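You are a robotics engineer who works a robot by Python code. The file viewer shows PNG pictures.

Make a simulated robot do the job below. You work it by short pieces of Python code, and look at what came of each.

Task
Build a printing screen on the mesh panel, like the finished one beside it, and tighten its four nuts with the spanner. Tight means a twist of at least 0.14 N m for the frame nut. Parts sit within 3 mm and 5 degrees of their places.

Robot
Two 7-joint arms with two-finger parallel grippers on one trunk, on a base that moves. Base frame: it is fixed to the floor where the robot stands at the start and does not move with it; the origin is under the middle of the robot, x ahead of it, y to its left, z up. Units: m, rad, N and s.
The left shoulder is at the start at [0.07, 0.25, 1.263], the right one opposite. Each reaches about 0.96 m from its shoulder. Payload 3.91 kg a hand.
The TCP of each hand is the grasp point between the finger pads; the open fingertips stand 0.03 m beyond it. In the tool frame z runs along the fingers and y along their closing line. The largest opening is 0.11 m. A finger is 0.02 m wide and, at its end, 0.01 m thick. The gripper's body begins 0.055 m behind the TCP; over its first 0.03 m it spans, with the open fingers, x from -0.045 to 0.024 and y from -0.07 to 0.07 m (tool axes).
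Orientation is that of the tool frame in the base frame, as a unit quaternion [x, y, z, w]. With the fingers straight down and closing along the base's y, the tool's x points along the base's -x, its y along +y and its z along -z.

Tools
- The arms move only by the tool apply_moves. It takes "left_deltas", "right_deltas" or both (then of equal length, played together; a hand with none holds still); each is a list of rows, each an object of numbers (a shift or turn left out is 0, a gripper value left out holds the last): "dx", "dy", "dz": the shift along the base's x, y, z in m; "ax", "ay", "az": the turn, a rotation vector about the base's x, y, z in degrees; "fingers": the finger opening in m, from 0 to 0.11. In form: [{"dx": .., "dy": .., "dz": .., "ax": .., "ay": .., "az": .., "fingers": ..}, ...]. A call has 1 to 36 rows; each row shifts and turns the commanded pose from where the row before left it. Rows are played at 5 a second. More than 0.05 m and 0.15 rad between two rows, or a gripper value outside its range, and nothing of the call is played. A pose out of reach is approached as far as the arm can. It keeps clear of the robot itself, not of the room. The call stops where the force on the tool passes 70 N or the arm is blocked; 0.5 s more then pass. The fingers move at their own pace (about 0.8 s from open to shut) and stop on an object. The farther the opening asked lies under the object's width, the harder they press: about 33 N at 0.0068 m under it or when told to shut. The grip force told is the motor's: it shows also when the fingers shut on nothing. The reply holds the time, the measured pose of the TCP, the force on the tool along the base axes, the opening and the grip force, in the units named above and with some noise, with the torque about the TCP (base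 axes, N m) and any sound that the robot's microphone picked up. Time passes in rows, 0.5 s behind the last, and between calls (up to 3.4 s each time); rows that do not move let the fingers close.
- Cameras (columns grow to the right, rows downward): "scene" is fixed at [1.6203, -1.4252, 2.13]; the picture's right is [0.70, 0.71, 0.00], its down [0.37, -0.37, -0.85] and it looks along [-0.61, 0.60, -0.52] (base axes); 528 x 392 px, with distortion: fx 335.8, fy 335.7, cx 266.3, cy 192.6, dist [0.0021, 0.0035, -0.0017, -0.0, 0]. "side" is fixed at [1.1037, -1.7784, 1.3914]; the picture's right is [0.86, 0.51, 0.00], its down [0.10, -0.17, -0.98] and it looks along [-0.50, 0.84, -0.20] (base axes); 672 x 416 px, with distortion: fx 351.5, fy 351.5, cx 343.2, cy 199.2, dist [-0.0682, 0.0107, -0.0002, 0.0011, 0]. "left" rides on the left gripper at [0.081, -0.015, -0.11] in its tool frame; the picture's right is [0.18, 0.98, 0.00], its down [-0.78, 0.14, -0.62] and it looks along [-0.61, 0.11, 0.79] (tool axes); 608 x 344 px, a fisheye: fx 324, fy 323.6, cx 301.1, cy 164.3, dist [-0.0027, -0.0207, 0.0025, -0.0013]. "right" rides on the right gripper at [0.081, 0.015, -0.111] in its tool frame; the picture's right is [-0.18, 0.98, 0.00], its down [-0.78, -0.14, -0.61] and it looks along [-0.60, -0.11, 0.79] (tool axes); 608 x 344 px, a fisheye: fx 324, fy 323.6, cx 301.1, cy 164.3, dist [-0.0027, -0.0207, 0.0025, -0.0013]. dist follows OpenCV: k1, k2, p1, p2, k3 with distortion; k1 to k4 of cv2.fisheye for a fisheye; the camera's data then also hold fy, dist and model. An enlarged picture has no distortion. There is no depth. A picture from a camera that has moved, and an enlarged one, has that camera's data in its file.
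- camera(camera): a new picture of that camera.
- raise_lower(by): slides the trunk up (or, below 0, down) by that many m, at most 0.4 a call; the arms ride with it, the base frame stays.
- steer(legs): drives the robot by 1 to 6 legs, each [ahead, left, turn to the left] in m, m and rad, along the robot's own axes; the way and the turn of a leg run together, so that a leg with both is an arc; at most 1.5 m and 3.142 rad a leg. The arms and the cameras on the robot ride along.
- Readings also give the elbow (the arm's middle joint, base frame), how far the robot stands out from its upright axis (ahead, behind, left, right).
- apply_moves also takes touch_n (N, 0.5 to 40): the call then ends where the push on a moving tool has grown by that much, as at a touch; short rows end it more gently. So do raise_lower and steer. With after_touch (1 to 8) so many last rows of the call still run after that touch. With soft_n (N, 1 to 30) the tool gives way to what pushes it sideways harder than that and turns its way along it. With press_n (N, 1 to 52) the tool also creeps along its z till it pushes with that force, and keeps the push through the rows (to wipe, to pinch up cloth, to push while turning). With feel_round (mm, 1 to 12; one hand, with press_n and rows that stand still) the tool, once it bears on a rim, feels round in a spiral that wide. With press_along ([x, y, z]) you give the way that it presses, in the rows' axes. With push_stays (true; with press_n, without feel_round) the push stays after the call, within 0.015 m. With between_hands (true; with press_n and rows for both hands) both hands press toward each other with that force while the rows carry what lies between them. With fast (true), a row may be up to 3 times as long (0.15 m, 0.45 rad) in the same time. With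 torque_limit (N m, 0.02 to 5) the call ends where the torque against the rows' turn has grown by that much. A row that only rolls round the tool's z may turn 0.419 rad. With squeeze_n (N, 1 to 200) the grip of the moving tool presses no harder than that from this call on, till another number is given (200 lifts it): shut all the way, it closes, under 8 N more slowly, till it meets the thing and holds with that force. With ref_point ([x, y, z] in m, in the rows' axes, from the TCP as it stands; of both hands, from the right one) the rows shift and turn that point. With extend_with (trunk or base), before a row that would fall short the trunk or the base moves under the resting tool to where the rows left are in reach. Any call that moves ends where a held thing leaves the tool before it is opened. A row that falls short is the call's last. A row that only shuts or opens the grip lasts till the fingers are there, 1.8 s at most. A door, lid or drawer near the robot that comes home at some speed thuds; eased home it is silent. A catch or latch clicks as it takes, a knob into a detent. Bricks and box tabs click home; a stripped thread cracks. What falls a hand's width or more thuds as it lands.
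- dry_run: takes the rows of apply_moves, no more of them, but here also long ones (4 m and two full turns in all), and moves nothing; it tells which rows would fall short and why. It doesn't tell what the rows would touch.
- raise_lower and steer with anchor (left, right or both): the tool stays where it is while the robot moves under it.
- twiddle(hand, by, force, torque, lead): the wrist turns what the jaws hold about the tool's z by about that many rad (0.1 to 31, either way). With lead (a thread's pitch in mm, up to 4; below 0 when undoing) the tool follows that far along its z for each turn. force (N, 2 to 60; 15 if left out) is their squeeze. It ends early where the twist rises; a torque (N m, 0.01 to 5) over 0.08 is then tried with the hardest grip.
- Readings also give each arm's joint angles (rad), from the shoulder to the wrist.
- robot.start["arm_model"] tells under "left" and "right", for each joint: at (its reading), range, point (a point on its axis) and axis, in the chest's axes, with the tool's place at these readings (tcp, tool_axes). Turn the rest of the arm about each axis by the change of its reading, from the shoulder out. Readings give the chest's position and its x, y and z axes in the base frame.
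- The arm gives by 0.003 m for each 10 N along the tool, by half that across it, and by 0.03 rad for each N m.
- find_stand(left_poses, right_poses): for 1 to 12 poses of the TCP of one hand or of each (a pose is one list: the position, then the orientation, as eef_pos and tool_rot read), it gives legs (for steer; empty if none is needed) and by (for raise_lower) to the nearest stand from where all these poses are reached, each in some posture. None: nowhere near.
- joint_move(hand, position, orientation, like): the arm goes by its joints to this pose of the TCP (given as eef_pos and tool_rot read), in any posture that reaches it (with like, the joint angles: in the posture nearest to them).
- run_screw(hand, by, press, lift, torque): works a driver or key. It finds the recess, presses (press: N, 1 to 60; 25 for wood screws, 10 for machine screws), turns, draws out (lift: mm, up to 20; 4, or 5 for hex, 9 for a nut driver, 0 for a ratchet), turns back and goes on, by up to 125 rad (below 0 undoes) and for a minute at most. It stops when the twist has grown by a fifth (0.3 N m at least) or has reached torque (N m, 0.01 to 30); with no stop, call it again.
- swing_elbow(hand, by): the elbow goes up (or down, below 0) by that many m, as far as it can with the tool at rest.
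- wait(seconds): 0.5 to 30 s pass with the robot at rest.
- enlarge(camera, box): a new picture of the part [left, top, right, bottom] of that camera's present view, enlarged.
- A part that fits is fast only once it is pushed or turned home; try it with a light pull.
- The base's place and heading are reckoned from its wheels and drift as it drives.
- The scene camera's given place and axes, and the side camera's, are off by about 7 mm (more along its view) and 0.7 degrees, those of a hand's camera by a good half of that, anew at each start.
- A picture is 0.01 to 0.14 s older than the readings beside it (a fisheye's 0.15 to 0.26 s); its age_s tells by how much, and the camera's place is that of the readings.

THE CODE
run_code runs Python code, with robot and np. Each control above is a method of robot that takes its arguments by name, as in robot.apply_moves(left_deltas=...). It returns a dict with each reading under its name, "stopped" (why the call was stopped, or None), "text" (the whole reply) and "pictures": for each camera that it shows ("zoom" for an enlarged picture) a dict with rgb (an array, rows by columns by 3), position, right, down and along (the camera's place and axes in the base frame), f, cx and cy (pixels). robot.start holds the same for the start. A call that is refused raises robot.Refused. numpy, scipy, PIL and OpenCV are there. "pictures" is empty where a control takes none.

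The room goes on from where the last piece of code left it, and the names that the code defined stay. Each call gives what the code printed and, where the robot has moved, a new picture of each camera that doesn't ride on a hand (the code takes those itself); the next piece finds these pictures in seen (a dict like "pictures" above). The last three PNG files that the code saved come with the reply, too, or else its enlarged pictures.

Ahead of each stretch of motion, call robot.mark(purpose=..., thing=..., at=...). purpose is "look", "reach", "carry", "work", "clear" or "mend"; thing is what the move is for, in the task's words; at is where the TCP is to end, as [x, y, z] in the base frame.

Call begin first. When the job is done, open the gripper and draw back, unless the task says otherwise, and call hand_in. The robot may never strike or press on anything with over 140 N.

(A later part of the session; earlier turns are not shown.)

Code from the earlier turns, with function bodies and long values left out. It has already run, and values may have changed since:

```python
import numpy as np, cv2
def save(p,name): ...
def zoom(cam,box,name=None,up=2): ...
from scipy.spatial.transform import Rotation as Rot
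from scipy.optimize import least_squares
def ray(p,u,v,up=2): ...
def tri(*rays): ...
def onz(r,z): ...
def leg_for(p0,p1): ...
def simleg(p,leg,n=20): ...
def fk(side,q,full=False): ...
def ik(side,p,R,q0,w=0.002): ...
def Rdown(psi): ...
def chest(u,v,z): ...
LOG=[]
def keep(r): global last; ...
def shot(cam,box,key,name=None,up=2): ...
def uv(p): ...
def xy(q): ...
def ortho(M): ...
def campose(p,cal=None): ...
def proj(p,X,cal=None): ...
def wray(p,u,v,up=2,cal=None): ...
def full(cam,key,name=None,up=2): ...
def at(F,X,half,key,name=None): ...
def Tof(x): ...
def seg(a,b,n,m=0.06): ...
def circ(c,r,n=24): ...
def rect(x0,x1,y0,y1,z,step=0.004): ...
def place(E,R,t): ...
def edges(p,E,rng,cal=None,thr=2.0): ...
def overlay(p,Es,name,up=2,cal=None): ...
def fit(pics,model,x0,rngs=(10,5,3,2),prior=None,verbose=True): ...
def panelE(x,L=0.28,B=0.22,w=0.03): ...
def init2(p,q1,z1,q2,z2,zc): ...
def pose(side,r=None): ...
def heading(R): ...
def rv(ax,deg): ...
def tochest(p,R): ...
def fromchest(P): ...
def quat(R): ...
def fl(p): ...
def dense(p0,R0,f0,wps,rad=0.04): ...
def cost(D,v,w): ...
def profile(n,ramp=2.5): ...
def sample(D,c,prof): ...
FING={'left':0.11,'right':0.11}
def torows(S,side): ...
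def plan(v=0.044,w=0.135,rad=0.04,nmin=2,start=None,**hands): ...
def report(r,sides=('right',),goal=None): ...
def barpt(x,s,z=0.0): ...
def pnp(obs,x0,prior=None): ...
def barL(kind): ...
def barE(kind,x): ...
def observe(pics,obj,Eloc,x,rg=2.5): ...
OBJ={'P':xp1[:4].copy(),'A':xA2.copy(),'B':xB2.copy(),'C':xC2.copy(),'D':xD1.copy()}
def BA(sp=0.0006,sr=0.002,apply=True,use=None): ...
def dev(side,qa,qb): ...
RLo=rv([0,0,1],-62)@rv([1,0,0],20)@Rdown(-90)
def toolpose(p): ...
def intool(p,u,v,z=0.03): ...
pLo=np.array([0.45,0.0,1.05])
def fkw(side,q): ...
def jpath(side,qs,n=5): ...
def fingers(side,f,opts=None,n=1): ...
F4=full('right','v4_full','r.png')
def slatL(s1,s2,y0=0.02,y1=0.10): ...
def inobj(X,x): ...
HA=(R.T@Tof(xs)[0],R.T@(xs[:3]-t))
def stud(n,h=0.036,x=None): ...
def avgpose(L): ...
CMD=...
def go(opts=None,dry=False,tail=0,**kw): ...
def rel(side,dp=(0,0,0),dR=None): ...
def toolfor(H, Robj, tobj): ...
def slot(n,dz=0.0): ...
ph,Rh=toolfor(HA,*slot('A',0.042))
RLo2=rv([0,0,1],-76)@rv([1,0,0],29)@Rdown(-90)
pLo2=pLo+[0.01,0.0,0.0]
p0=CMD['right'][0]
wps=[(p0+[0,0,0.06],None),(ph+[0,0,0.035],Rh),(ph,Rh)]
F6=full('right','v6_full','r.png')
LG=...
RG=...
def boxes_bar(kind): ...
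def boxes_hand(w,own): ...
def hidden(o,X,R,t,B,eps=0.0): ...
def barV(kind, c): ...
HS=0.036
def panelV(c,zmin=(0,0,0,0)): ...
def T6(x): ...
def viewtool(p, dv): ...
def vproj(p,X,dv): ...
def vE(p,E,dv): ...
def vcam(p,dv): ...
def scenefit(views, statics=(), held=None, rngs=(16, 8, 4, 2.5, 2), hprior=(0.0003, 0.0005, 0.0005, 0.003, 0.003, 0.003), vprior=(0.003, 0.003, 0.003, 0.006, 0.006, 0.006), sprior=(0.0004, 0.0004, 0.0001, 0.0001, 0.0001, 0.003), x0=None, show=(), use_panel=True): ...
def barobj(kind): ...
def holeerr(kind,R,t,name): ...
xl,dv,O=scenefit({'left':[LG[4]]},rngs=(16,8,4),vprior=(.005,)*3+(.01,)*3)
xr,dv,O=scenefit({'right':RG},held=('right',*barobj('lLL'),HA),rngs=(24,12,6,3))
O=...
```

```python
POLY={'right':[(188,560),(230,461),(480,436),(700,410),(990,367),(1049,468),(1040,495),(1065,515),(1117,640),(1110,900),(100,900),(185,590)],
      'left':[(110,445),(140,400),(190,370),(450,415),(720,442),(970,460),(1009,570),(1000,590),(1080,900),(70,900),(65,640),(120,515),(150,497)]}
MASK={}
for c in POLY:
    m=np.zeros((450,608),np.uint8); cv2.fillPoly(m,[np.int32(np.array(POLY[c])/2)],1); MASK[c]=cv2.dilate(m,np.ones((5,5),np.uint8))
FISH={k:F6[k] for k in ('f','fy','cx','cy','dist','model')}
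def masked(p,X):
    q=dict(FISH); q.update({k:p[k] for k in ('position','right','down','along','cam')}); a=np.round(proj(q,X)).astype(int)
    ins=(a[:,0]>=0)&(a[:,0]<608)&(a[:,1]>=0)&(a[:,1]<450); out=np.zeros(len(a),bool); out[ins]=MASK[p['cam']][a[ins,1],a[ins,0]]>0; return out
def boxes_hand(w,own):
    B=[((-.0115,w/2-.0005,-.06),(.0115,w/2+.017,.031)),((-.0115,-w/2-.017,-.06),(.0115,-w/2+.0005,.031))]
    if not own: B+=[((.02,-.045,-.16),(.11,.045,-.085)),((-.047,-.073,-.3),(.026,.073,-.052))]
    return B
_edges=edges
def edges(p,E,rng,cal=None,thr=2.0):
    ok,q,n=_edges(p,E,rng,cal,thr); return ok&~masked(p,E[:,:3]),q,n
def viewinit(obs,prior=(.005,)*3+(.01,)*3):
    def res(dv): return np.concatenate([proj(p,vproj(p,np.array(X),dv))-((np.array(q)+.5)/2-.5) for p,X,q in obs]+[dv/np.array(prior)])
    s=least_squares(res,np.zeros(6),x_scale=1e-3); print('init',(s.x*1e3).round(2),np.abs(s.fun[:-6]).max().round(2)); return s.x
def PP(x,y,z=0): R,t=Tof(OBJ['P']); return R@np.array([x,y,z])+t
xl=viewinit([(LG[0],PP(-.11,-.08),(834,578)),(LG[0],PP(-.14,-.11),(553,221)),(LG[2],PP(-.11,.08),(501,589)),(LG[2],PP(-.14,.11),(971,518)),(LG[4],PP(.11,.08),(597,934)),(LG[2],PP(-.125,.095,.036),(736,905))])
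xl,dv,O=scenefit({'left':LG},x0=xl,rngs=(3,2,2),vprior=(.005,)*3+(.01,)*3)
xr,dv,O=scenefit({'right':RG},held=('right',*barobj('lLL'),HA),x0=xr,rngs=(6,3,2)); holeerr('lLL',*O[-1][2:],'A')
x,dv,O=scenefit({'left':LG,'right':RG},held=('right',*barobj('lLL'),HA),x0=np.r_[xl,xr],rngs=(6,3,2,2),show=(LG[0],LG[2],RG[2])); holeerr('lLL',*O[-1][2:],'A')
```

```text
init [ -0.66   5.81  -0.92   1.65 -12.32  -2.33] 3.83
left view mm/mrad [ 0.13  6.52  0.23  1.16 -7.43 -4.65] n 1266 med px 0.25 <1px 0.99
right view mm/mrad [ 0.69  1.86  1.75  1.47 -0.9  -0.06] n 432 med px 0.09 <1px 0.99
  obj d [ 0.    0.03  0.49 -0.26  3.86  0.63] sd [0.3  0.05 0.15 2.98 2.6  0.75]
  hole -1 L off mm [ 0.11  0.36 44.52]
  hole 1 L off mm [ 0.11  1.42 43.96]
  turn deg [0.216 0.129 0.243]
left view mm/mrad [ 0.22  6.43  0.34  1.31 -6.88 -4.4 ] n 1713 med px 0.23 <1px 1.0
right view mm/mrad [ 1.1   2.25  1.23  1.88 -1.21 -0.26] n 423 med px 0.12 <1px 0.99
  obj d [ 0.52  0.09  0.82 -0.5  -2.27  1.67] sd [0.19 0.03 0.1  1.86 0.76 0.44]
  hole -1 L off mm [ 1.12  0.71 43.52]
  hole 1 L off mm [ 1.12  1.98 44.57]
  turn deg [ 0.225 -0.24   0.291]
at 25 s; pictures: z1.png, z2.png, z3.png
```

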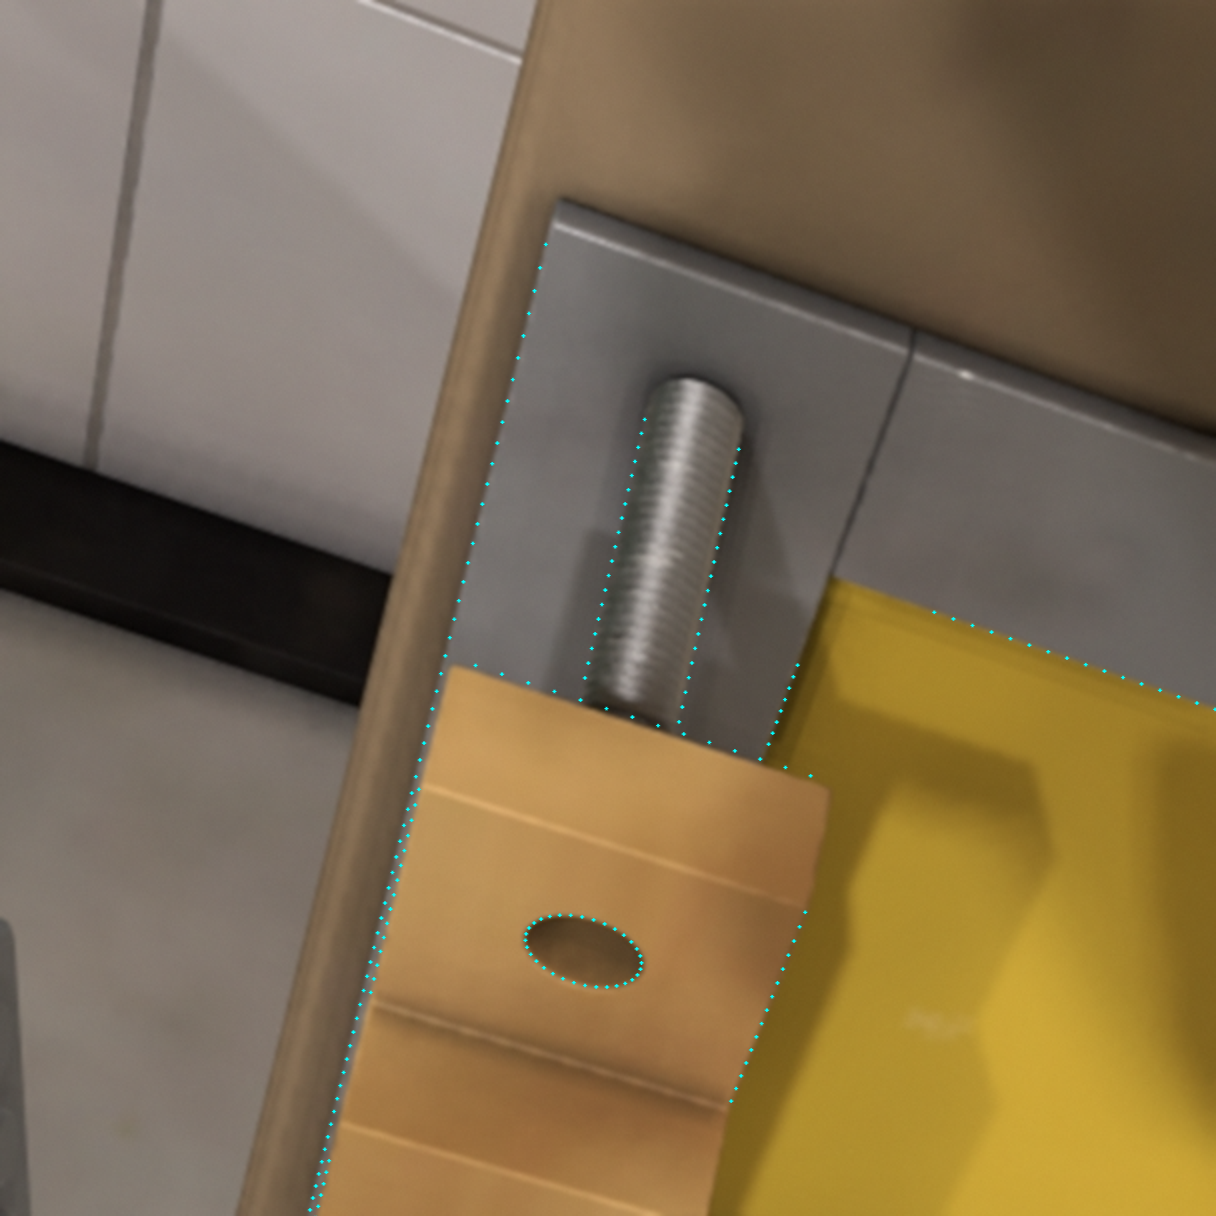

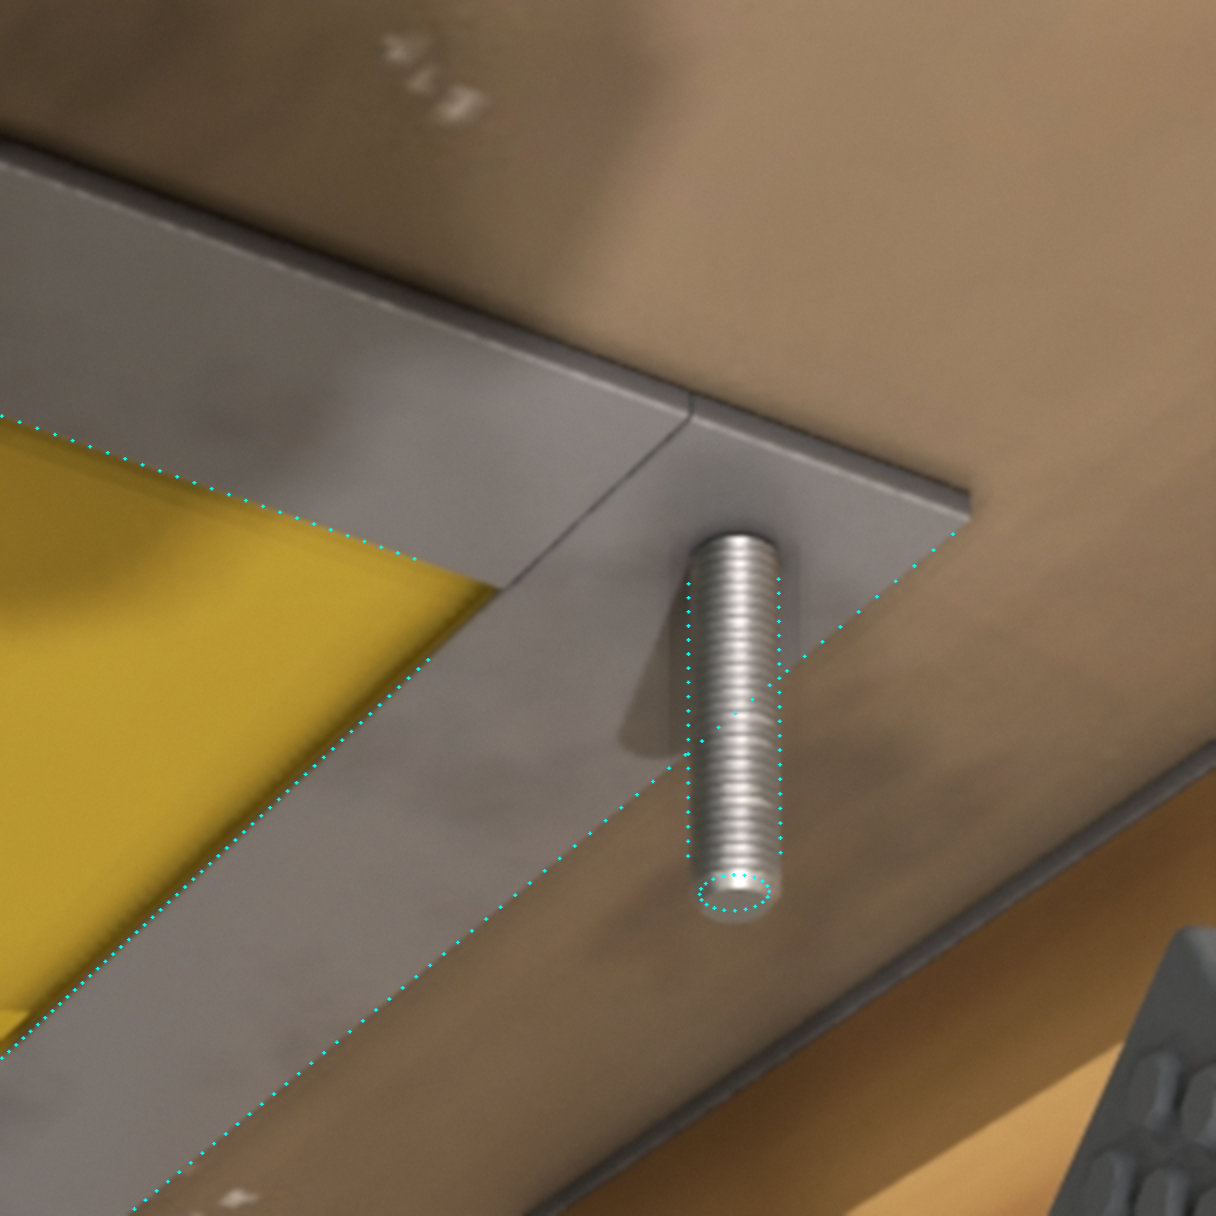

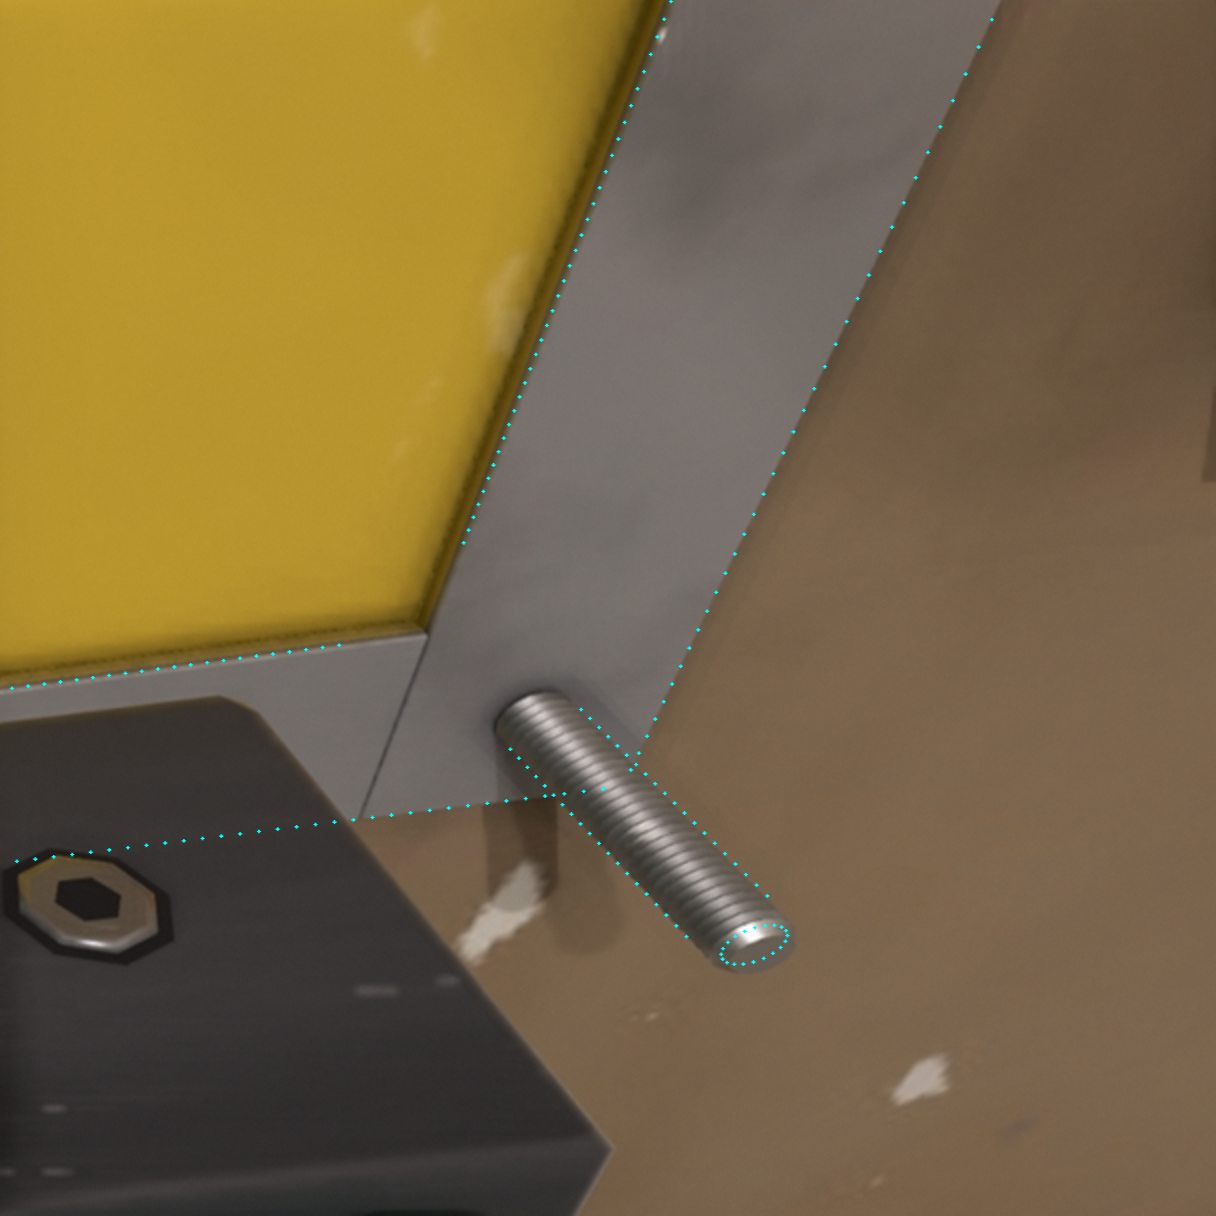

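```python
HS=0.037
def bev(E,n1,n2,c,rb):
    n1=np.array(n1,float);n2=np.array(n2,float); d=E[:,:3]-c; m=np.cross(d,E[:,3:]); m/=np.linalg.norm(m,axis=1)[:,None]
    m*=np.sign(m@(n1+n2))[:,None]; E=E.copy(); E[:,:3]+=rb*(m-n1-n2); return E
RB=0.0005
def barV(kind,c):
    Lh=0.14 if kind[0]=='l' else 0.11; w=.015; h=.012; sh=.0305; E=[]; Z=np.array([0,0,1.])
    pcs=[(-Lh+sh,Lh-sh,-h,h)]+[(*sorted((s*Lh,s*(Lh-sh))),*((-h,0) if k=='L' else (0,h))) for s,k in ((-1,kind[1]),(1,kind[2]))]
    for x0,x1,z0,z1 in pcs:
        n=max(6,int((x1-x0)/0.002))
        for s in (-1,1):
            facing=s*c[1]>w; z,sz=(z0,-1) if facing else (z1,1)
            E.append(bev(seg((x0,s*w,z),(x1,s*w,z),n,0.03),(0,s,0),sz*Z,c,RB))
    for s,k in ((-1,kind[1]),(1,kind[2])):
        z0,z1=(-h,0) if k=='L' else (0,h)
        E.append(circ((s*(Lh-.015),0,z1),.0046,32))
        z,sz=(z0,-1) if s*c[0]>Lh else (z1,1); E.append(bev(seg((s*Lh,-w,z),(s*Lh,w,z),14),(s,0,0),sz*Z,c,RB))
        if k=='L' and s*c[0]<Lh-sh: E.append(bev(seg((s*(Lh-sh),-w,h),(s*(Lh-sh),w,h),14),(s,0,0),Z,c,RB))
    return np.vstack(E)
def panelV(c):
    E=[]; Z=(0,0,1.)
    for a,b,n in (((-1,-1),(1,-1),(0,-1)),((1,-1),(1,1),(1,0)),((1,1),(-1,1),(0,1)),((-1,1),(-1,-1),(-1,0))):
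        a=np.array(a+(0,));b=np.array(b+(0,));n=np.array(n+(0,)); o=np.array([.14,.11,0]); i=np.array([.11,.08,0])
        if (c-a*o)@n<0: E.append(bev(seg(a*o,b*o,100,0.01),n,Z,c,0.0003))
        S=seg(a*i,b*i,90,0.01)
        if (c-a*i)@n>0: E.append(bev(S,-n,Z,c,0.0003))
        else: S[:,2]-=0.0002; E.append(S[::2])
    for (sx,sy) in ((-1,-1),(1,-1),(-1,1),(1,1)):
        m=np.array([sx*.125,sy*.095,0]); d=c-m; d[2]=0; d/=np.linalg.norm(d); s=np.array([-d[1],d[0],0])
        for k in (-1,1): E.append(seg(m+k*.0039*s+[0,0,.001],m+k*.0039*s+[0,0,HS-.002],14))
        E.append(circ(m+[0,0,HS],.00295,24))
    return np.vstack(E)
xl,dv,O=scenefit({'left':LG},x0=x[:6],rngs=(3,2,2),vprior=(.005,)*3+(.01,)*3)
xr,dv,O=scenefit({'right':RG},held=('right',*barobj('lLL'),HA),x0=x[6:],rngs=(6,3,2)); holeerr('lLL',*O[-1][2:],'A')
x,dv,O=scenefit({'left':LG,'right':RG},held=('right',*barobj('lLL'),HA),x0=np.r_[xl,xr],rngs=(6,3,2,2),hprior=(5e-4,5e-4,5e-4,3e-3,3e-3,3e-3),show=(LG[0],)); holeerr('lLL',*O[-1][2:],'A')
```

```text
left view mm/mrad [ 0.23  6.41  0.18  1.15 -6.94 -4.21] n 1109 med px 0.18 <1px 0.99
right view mm/mrad [1.53 2.09 0.94 2.86 0.36 1.32] n 329 med px 0.13 <1px 1.0
  obj d [ 0.    0.    0.83 -0.41  4.63  0.22] sd [0.3  0.04 0.15 2.98 2.57 0.72]
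  hole -1 L off mm [ 0.91  0.48 44.3 ]
  hole 1 L off mm [ 0.91  1.79 43.23]
  turn deg [0.287 0.245 0.299]
left view mm/mrad [ 0.23  6.39  0.18  1.15 -6.91 -4.15] n 1558 med px 0.19 <1px 0.99
right view mm/mrad [ 1.15  2.3   0.96  1.99 -1.17 -0.13] n 318 med px 0.14 <1px 0.99
  obj d [ 0.32  0.08  1.14 -0.29 -2.56  1.88] sd [0.22 0.03 0.11 1.83 0.69 0.43]
  hole -1 L off mm [ 0.98  0.72 43.54]
  hole 1 L off mm [ 0.98  2.07 44.65]
  turn deg [ 0.243 -0.255  0.31 ]
at 25 s; pictures: z1.png
```

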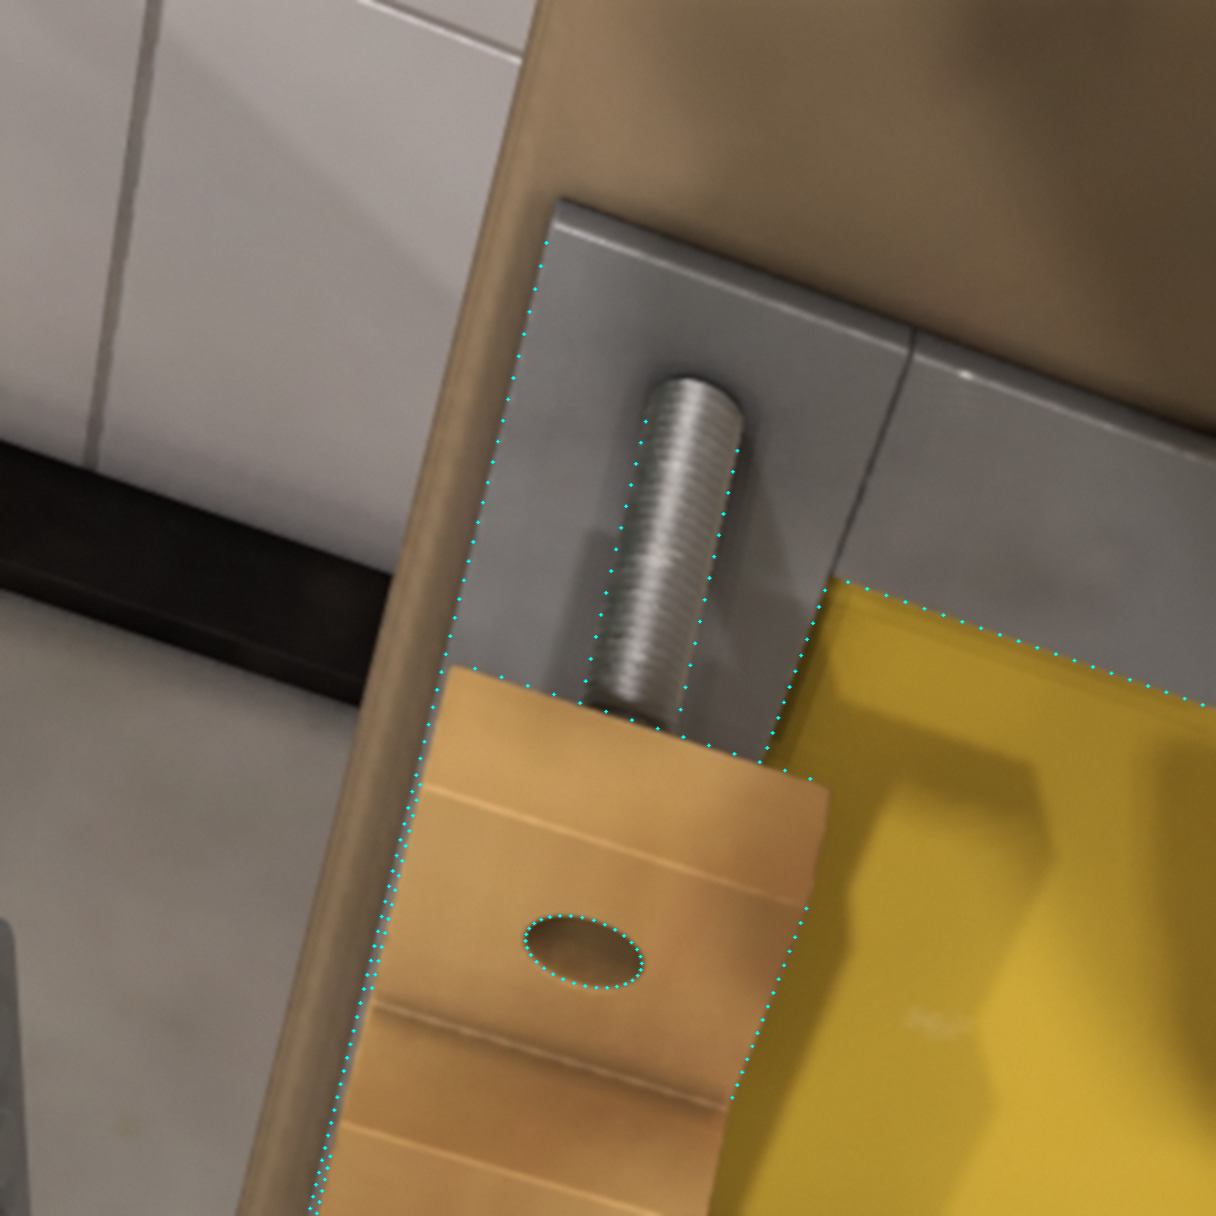

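```python
def corr(side,Rb,tb,name,dz,level=True):
    Rs,ts=slot(name,dz); dR=Rs@Rb.T; w=Rot.from_matrix(dR).as_rotvec()
    if not level: w[:2]=0
    dR=Rot.from_rotvec(w).as_matrix(); p,R=CMD[side]; arm=DVT[side]-tb
    return p+(ts+dR@arm-(tb+arm)),dR@R
DVT={'right':viewtool(RG[0],dv['right'])[0]}
g=corr('right',*O[-1][2:],'A',0.040,level=False); print((g[0]-CMD['right'][0])*1e3)
XL=x[:6].copy(); Hprev=x[12:].copy()
r=go(right=[g])
def lookA(tag):
    LG=[shot('left',[195,25,265,105],tag+'g_NL'),shot('left',[180,90,270,180],tag+'g_bar'),shot('left',[330,70,400,130],tag+'g_FL'),shot('left',[260,120,330,185],tag+'g_FR'),shot('left',[200,20,400,185],tag+'g_P')]
    RG=[shot('right',[215,20,405,210],tag+'v_A'),shot('right',[480,0,600,120],tag+'v_P1'),shot('right',[470,120,570,220],tag+'v_P2'),shot('right',[380,150,480,210],tag+'v_P3')]
    return LG,RG
def carry_dv(pold,dvold,pnew,move=None):
    # start value for a new view's correction, from where the hand truly was and the move told
    t,R=viewtool(pold,dvold)
    if move is not None: t=t+move[0]; R=move[1]@R
    t2,R2=toolpose(pnew); return np.r_[t-t2,Rot.from_matrix(R@R2.T).as_rotvec()]
LG0,RG0,x0_=LG,RG,x.copy(); LG,RG=lookA('7')
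xl=carry_dv(LG0[0],x0_[:6],LG[0]); print('left start',xl*1e3)
xl,dv,O=scenefit({'left':[LG[4]]},x0=xl,rngs=(4,2),vprior=(.005,)*3+(.01,)*3)
xl,dv,O=scenefit({'left':LG},x0=xl,rngs=(4,2),vprior=(.005,)*3+(.01,)*3)
xr,dv,O=scenefit({'right':RG},held=('right',*barobj('lLL'),HA),x0=x0_[6:],rngs=(16,8,4,2)); holeerr('lLL',*O[-1][2:],'A')
x,dv,O=scenefit({'left':LG,'right':RG},held=('right',*barobj('lLL'),HA),x0=np.r_[xl,xr[:6],x0_[12:]],rngs=(6,3,2,2),hprior=(5e-4,5e-4,5e-4,3e-3,3e-3,3e-3),show=(LG[0],)); holeerr('lLL',*O[-1][2:],'A')
print('left moved',(viewtool(LG[0],x[:6])[0]-viewtool(LG0[0],x0_[:6])[0])*1e3,'right moved',(viewtool(RG[0],x[6:12])[0]-viewtool(RG0[0],x0_[6:12])[0])*1e3)
```

```text
[-0.9204 -1.336  -4.0973]
right [ 0.7545 -0.0248  0.9268] hd 179.37 zax [ 0.0017 -0.0023 -1.    ] F [ 0.2  0.9 -0.9] T [-0.04  0.01  0.  ] w 0.0295 g 33.3  err mm [0.6731 0.0856 2.0905] deg [-0.0037 -0.1313 -0.0048] 
   q [1.234, 0.454, -1.623, 2.011, -1.934, 1.524, 0.028] elb [ 1.125  -0.0423  1.1439]
  t 26.1 chest z 1.2669 {'stopped': None, "right joints allow a turn about the tool's z of": [3.142, -3.142]}
left start [ 0.3649  6.4404  0.1846  1.1074 -6.9248 -4.3224]
left view mm/mrad [ 0.08  5.96  0.38  1.26 -6.93 -4.38] n 541 med px 0.17 <1px 0.98
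left view mm/mrad [ 0.45  5.93  0.08  1.46 -6.92 -4.13] n 1067 med px 0.16 <1px 1.0
right view mm/mrad [ 0.09  1.95  0.33  4.33 -0.71  5.71] n 307 med px 0.12 <1px 0.96
  obj d [ 0.    0.01  0.85 -0.42  4.75  0.  ] sd [0.3  0.05 0.15 2.98 2.58 0.73]
  hole -1 L off mm [ 0.26  0.66 41.22]
  hole 1 L off mm [ 0.26  1.02 40.92]
  turn deg [0.322 0.068 0.081]
left view mm/mrad [ 0.46  5.91  0.08  1.55 -6.9  -4.13] n 1504 med px 0.17 <1px 1.0
right view mm/mrad [1.   2.37 0.6  1.83 0.74 7.17] n 287 med px 0.15 <1px 1.0
  obj d [ 0.64  0.13  1.32 -0.46 -2.7   2.48] sd [0.26 0.03 0.11 1.87 0.67 0.45]
  hole -1 L off mm [ 1.85  0.63 41.2 ]
  hole 1 L off mm [ 1.85  1.96 42.4 ]
  turn deg [ 0.175 -0.276  0.306]
left moved [ 0.0902 -0.5319 -0.1078] right moved [ 0.5373 -0.1126 -2.4791]
at 26 s; pictures: scene, side, z1.png
```

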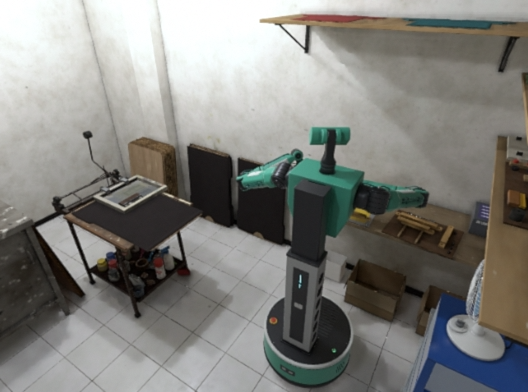

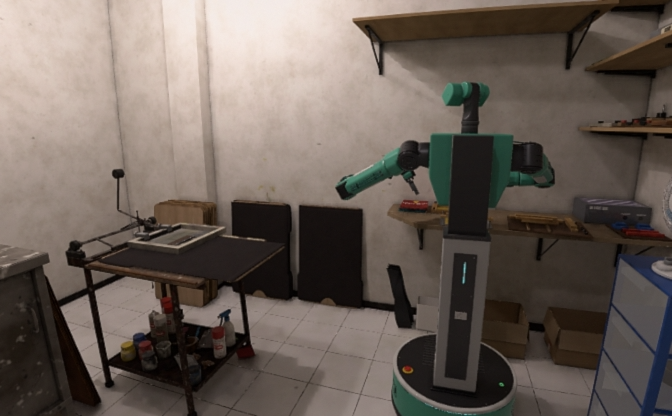

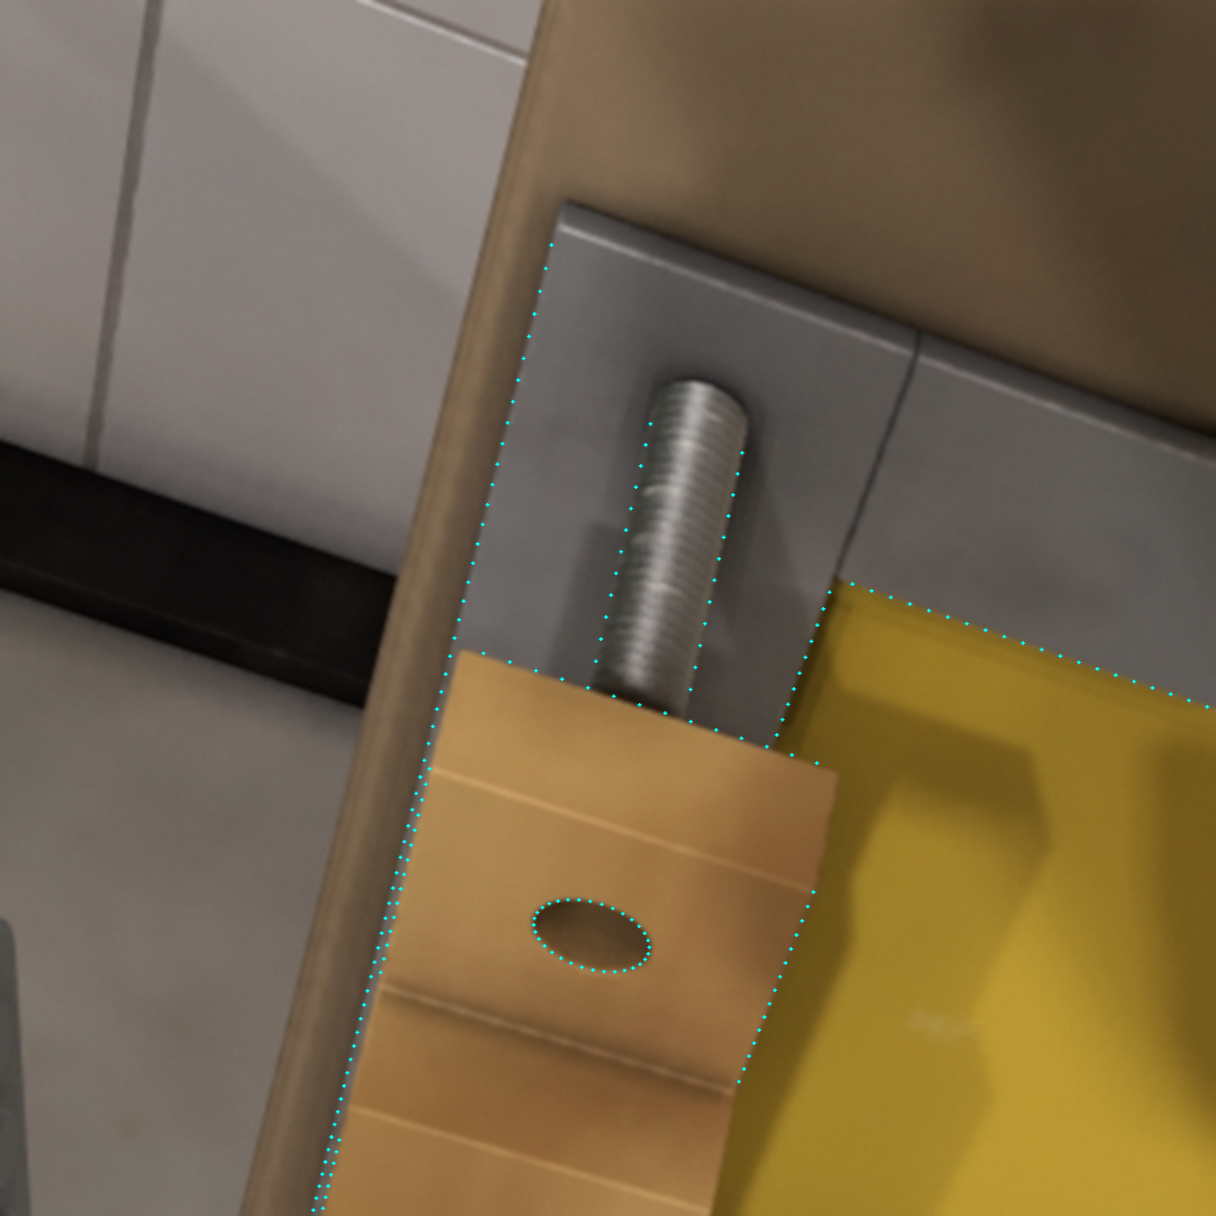

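```python
print([p['age_s'] for p in LG+RG])
r=keep(robot.wait(seconds=0.5)); report(r,('right',))
LG0,RG0,x0_=LG,RG,x.copy(); LG,RG=lookA('8')
def both(LG,RG,LG0,x0_,held,name,kind,statics=(),show=(),rr=(16,8,4,2)):
    xl=carry_dv(LG0[0],x0_[:6],LG[0]); ns=6*len(statics)
    xl,dv,O=scenefit({'left':[LG[-1]]},statics,x0=np.r_[xl,x0_[12:12+ns]],rngs=(4,2),vprior=(.005,)*3+(.01,)*3)
    xl,dv,O=scenefit({'left':LG},statics,x0=xl,rngs=(4,2),vprior=(.005,)*3+(.01,)*3)
    xr,dv,O=scenefit({'right':RG},statics,held=held,x0=x0_[6:],rngs=rr); holeerr(kind,*O[-1][2:],name)
    x,dv,O=scenefit({'left':LG,'right':RG},statics,held=held,x0=np.r_[xl[:6],xr[:6],xl[6:],x0_[12+ns:]],rngs=(6,3,2,2),hprior=(5e-4,5e-4,5e-4,3e-3,3e-3,3e-3),vprior=(.005,)*3+(.01,)*3,show=show); holeerr(kind,*O[-1][2:],name)
    return x,dv,O
x,dv,O=both(LG,RG,LG0,x0_,('right',*barobj('lLL'),HA),'A','lLL',show=(RG[2],RG[1]))
print('left moved',(viewtool(LG[0],x[:6])[0]-viewtool(LG0[0],x0_[:6])[0])*1e3,'right moved',(viewtool(RG[0],x[6:12])[0]-viewtool(RG0[0],x0_[6:12])[0])*1e3)
```

```text
[0.211, 0.211, 0.211, 0.211, 0.211, 0.168, 0.168, 0.168, 0.168]
right [ 0.7545 -0.0248  0.9269] hd 179.37 zax [ 0.0017 -0.0023 -1.    ] F [-0.5  0.1 -0.6] T [ 0.02  0.   -0.01] w 0.0295 g 33.1  
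   q [1.234, 0.454, -1.621, 2.011, -1.934, 1.524, 0.028] elb [ 1.125  -0.0423  1.1439]
  t 26.6 chest z 1.2669 {'stopped': None, 'left_mean force': [0.14, 0.11, -0.13], 'right_mean force': [-0.26, 0.07, -0.87]}
left view mm/mrad [ 0.38  5.74  0.11  1.96 -7.03 -3.84] n 482 med px 0.11 <1px 1.0
left view mm/mrad [ 0.56  5.8  -0.01  1.75 -6.94 -3.94] n 869 med px 0.13 <1px 1.0
right view mm/mrad [ 1.94  1.39  0.51 -0.23  4.29  3.35] n 310 med px 0.18 <1px 0.96
  obj d [ 0.    0.01  0.87 -0.43  4.68  0.03] sd [0.3  0.05 0.15 2.98 2.59 0.74]
  hole -1 L off mm [ 1.84  0.25 42.02]
  hole 1 L off mm [ 1.83  0.12 40.48]
  turn deg [ 0.06   0.354 -0.031]
left view mm/mrad [ 0.55  5.78  0.    1.8  -6.9  -3.96] n 1345 med px 0.16 <1px 0.99
right view mm/mrad [ 0.73  1.92 -0.63  1.95 -0.7  -1.63] n 285 med px 0.15 <1px 0.98
  obj d [ 0.89  0.12  1.28  0.82 -2.04  2.  ] sd [0.32 0.03 0.11 1.92 0.7  0.49]
  hole -1 L off mm [ 1.75  1.35 39.85]
  hole 1 L off mm [ 1.75  0.46 41.23]
  turn deg [ 0.254 -0.318 -0.204]
left moved [ 0.0954 -0.1241 -0.0714] right moved [-0.3744 -0.3896 -1.2324]
at 27 s; pictures: scene, side, z1.png, z2.png
```

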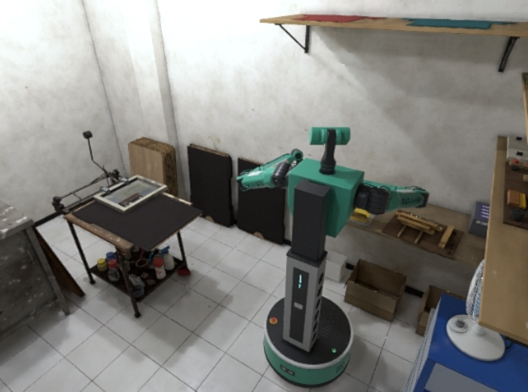

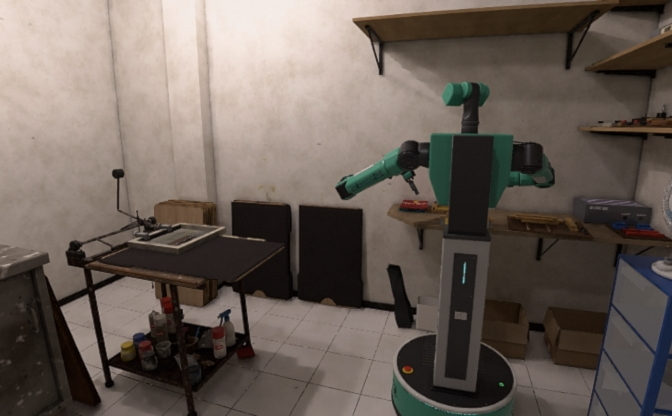

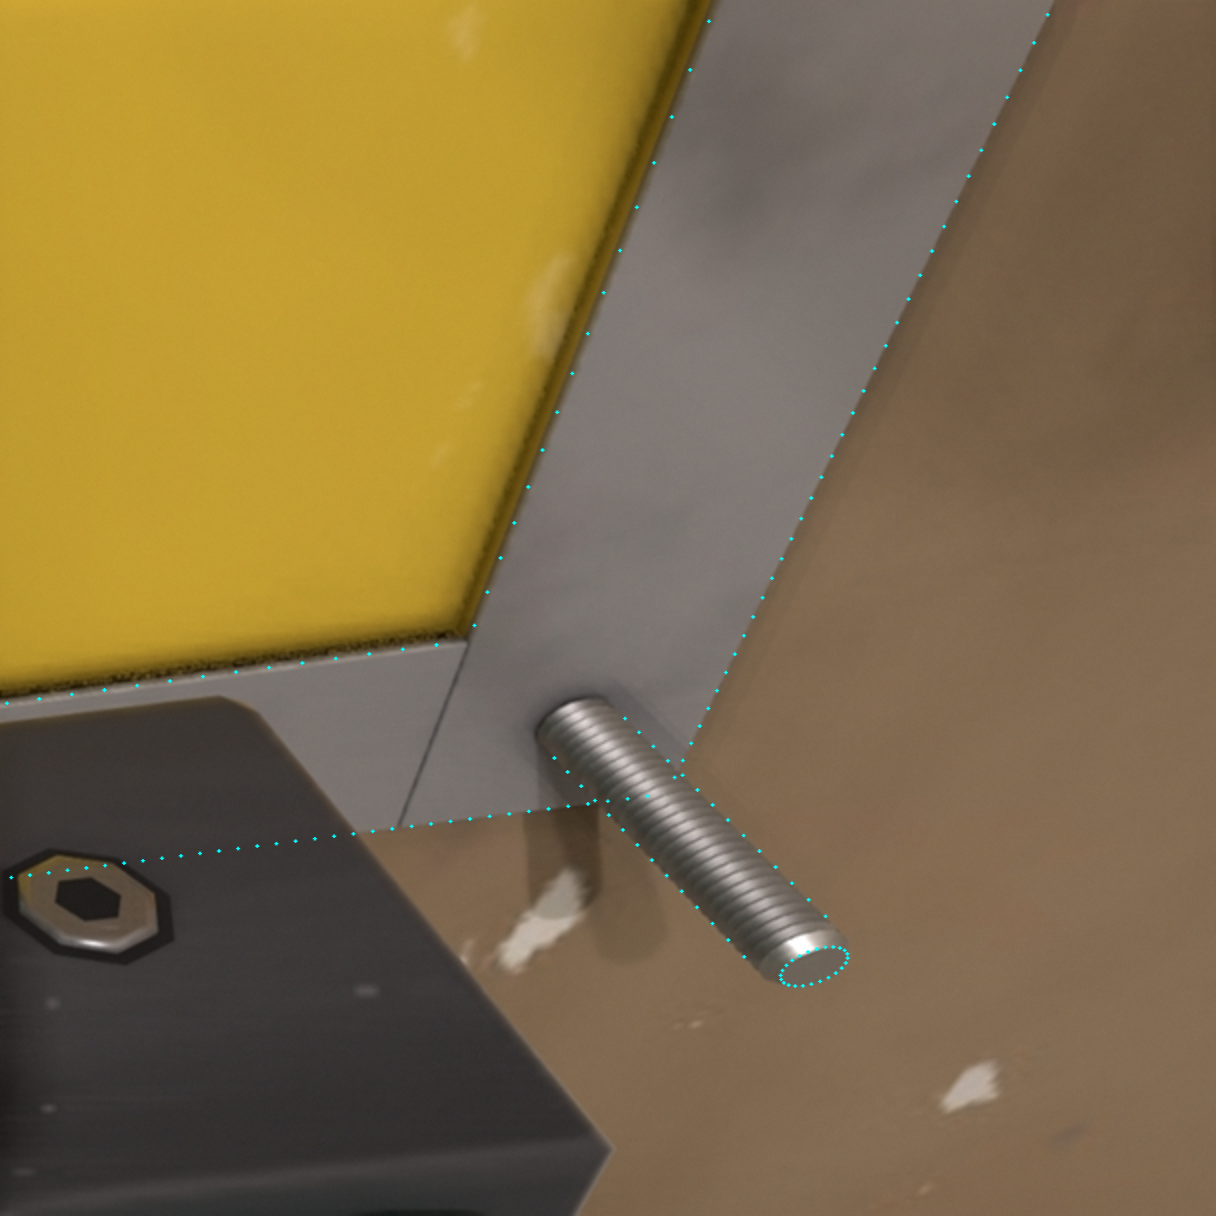

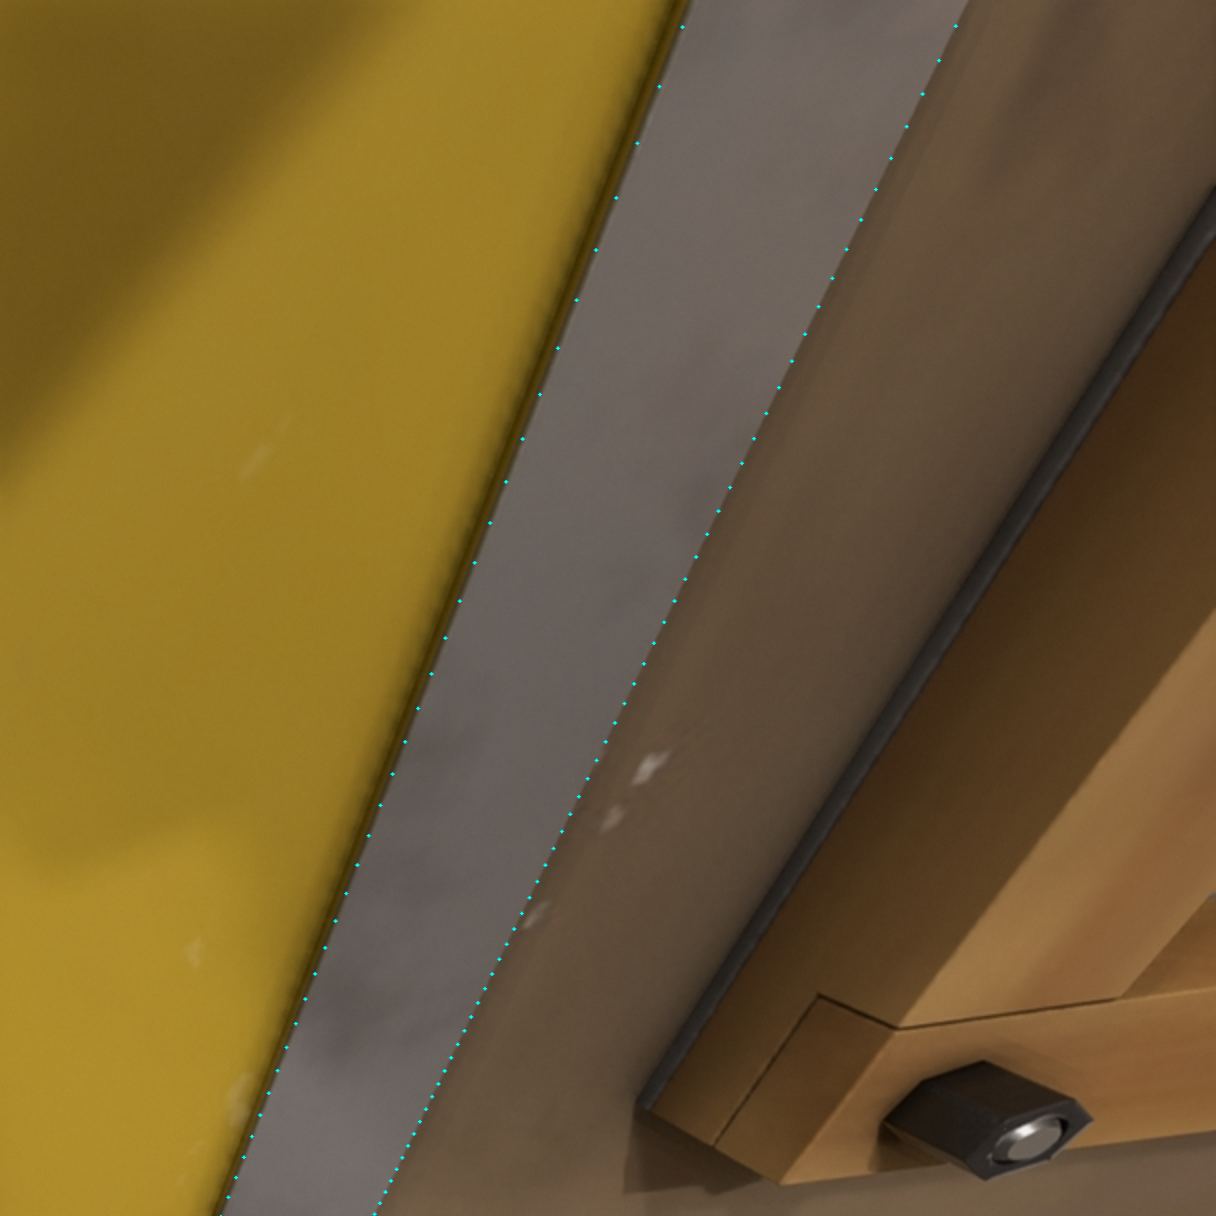

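```python
def steps(side,lst,opts=None,tail=0):
    # lst: (du,dv,dz[,rotvec deg]) in work axes
    rows=[]; p,R=CMD[side]
    for s in lst:
        d=xy(np.array(s[:3])); w=np.array(s[3],float) if len(s)>3 else np.zeros(3); wb=xy(w)
        rows.append(dict(dx=float(d[0]),dy=float(d[1]),dz=float(d[2]),ax=float(wb[0]),ay=float(wb[1]),az=float(wb[2])))
        if len(s)>4: rows[-1]['fingers']=float(s[4]); FING[side]=float(s[4])
        p=p+np.array(s[:3]); R=Rot.from_rotvec(np.radians(w)).as_matrix()@R
    r=keep(robot.apply_moves(**{side+'_deltas':rows+[{} for _ in range(tail)]},**(opts or {})))
    off=np.linalg.norm(pose(side)[0]-p); CMD[side]=(p,R) if (r['stopped'] is None and off<0.006) else pose(side)
    report(r,(side,),{side:(p,R)}); return r
z0=CMD['right'][0][2]
r=steps('right',[(-.0016,-.0009,-.0003,(0,0.2,0.15)),(0,0,-.0007)]+[(0,0,-.0015)]*5+[(0,0,-.003)]+[(0,0,-.005)]*5+[(0,0,-.002)]*3,dict(touch_n=3.0))
print('went down',z0-pose('right')[0][2]); print(r['text'][-400:])
g=shot('left',[195,25,265,105],'9g_NL','z1.png'); g=shot('left',[200,20,400,185],'9g_P','z2.png')
```

```text
right [ 0.7518 -0.0261  0.9223] hd 179.37 zax [ 0.0017 -0.0023 -1.    ] F [0.4 0.5 0.2] T [ 0.03  0.02 -0.01] w 0.0295 g 32.7  err mm [-0.3883 -0.3399 40.0905] deg [-0.0035 -0.3313 -0.1548] 
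   q [1.227, 0.445, -1.627, 2.005, -1.943, 1.518, 0.031] elb [ 1.1207 -0.0402  1.1416]
  t 28.5 chest z 1.2668 {'stopped': "stopped in row 7 (right hand): the force on the tool changed by as much as was asked; the commanded pose now lies on the row's line, as far along as the tool got", "right joints allow a turn about the tool's z of": [3.316, -3.142], 'stopped in row 7 (right hand)': "the force on the tool changed by as much as was asked; the commanded pose now lies on the row's line, as far along as the tool got"}
went down 0.002409526920829519
p): [-0.701, 0.239]
robot x, y, heading: [0.8222, -0.246, 1.856]
stands out: [0.537, 0.29, 0.67, 0.469]
chest position: [0.8198, -0.2455, 1.2668]
chest axes: [[-0.2838, 0.9589, -0.0034], [-0.9589, -0.2838, -0.001], [-0.0019, 0.0029, 1.0]]
stopped in row 7 (right hand): the force on the tool changed by as much as was asked; the commanded pose now lies on the row's line, as far along as the tool got
at 28 s; pictures: scene, side, z1.png, z2.png
```

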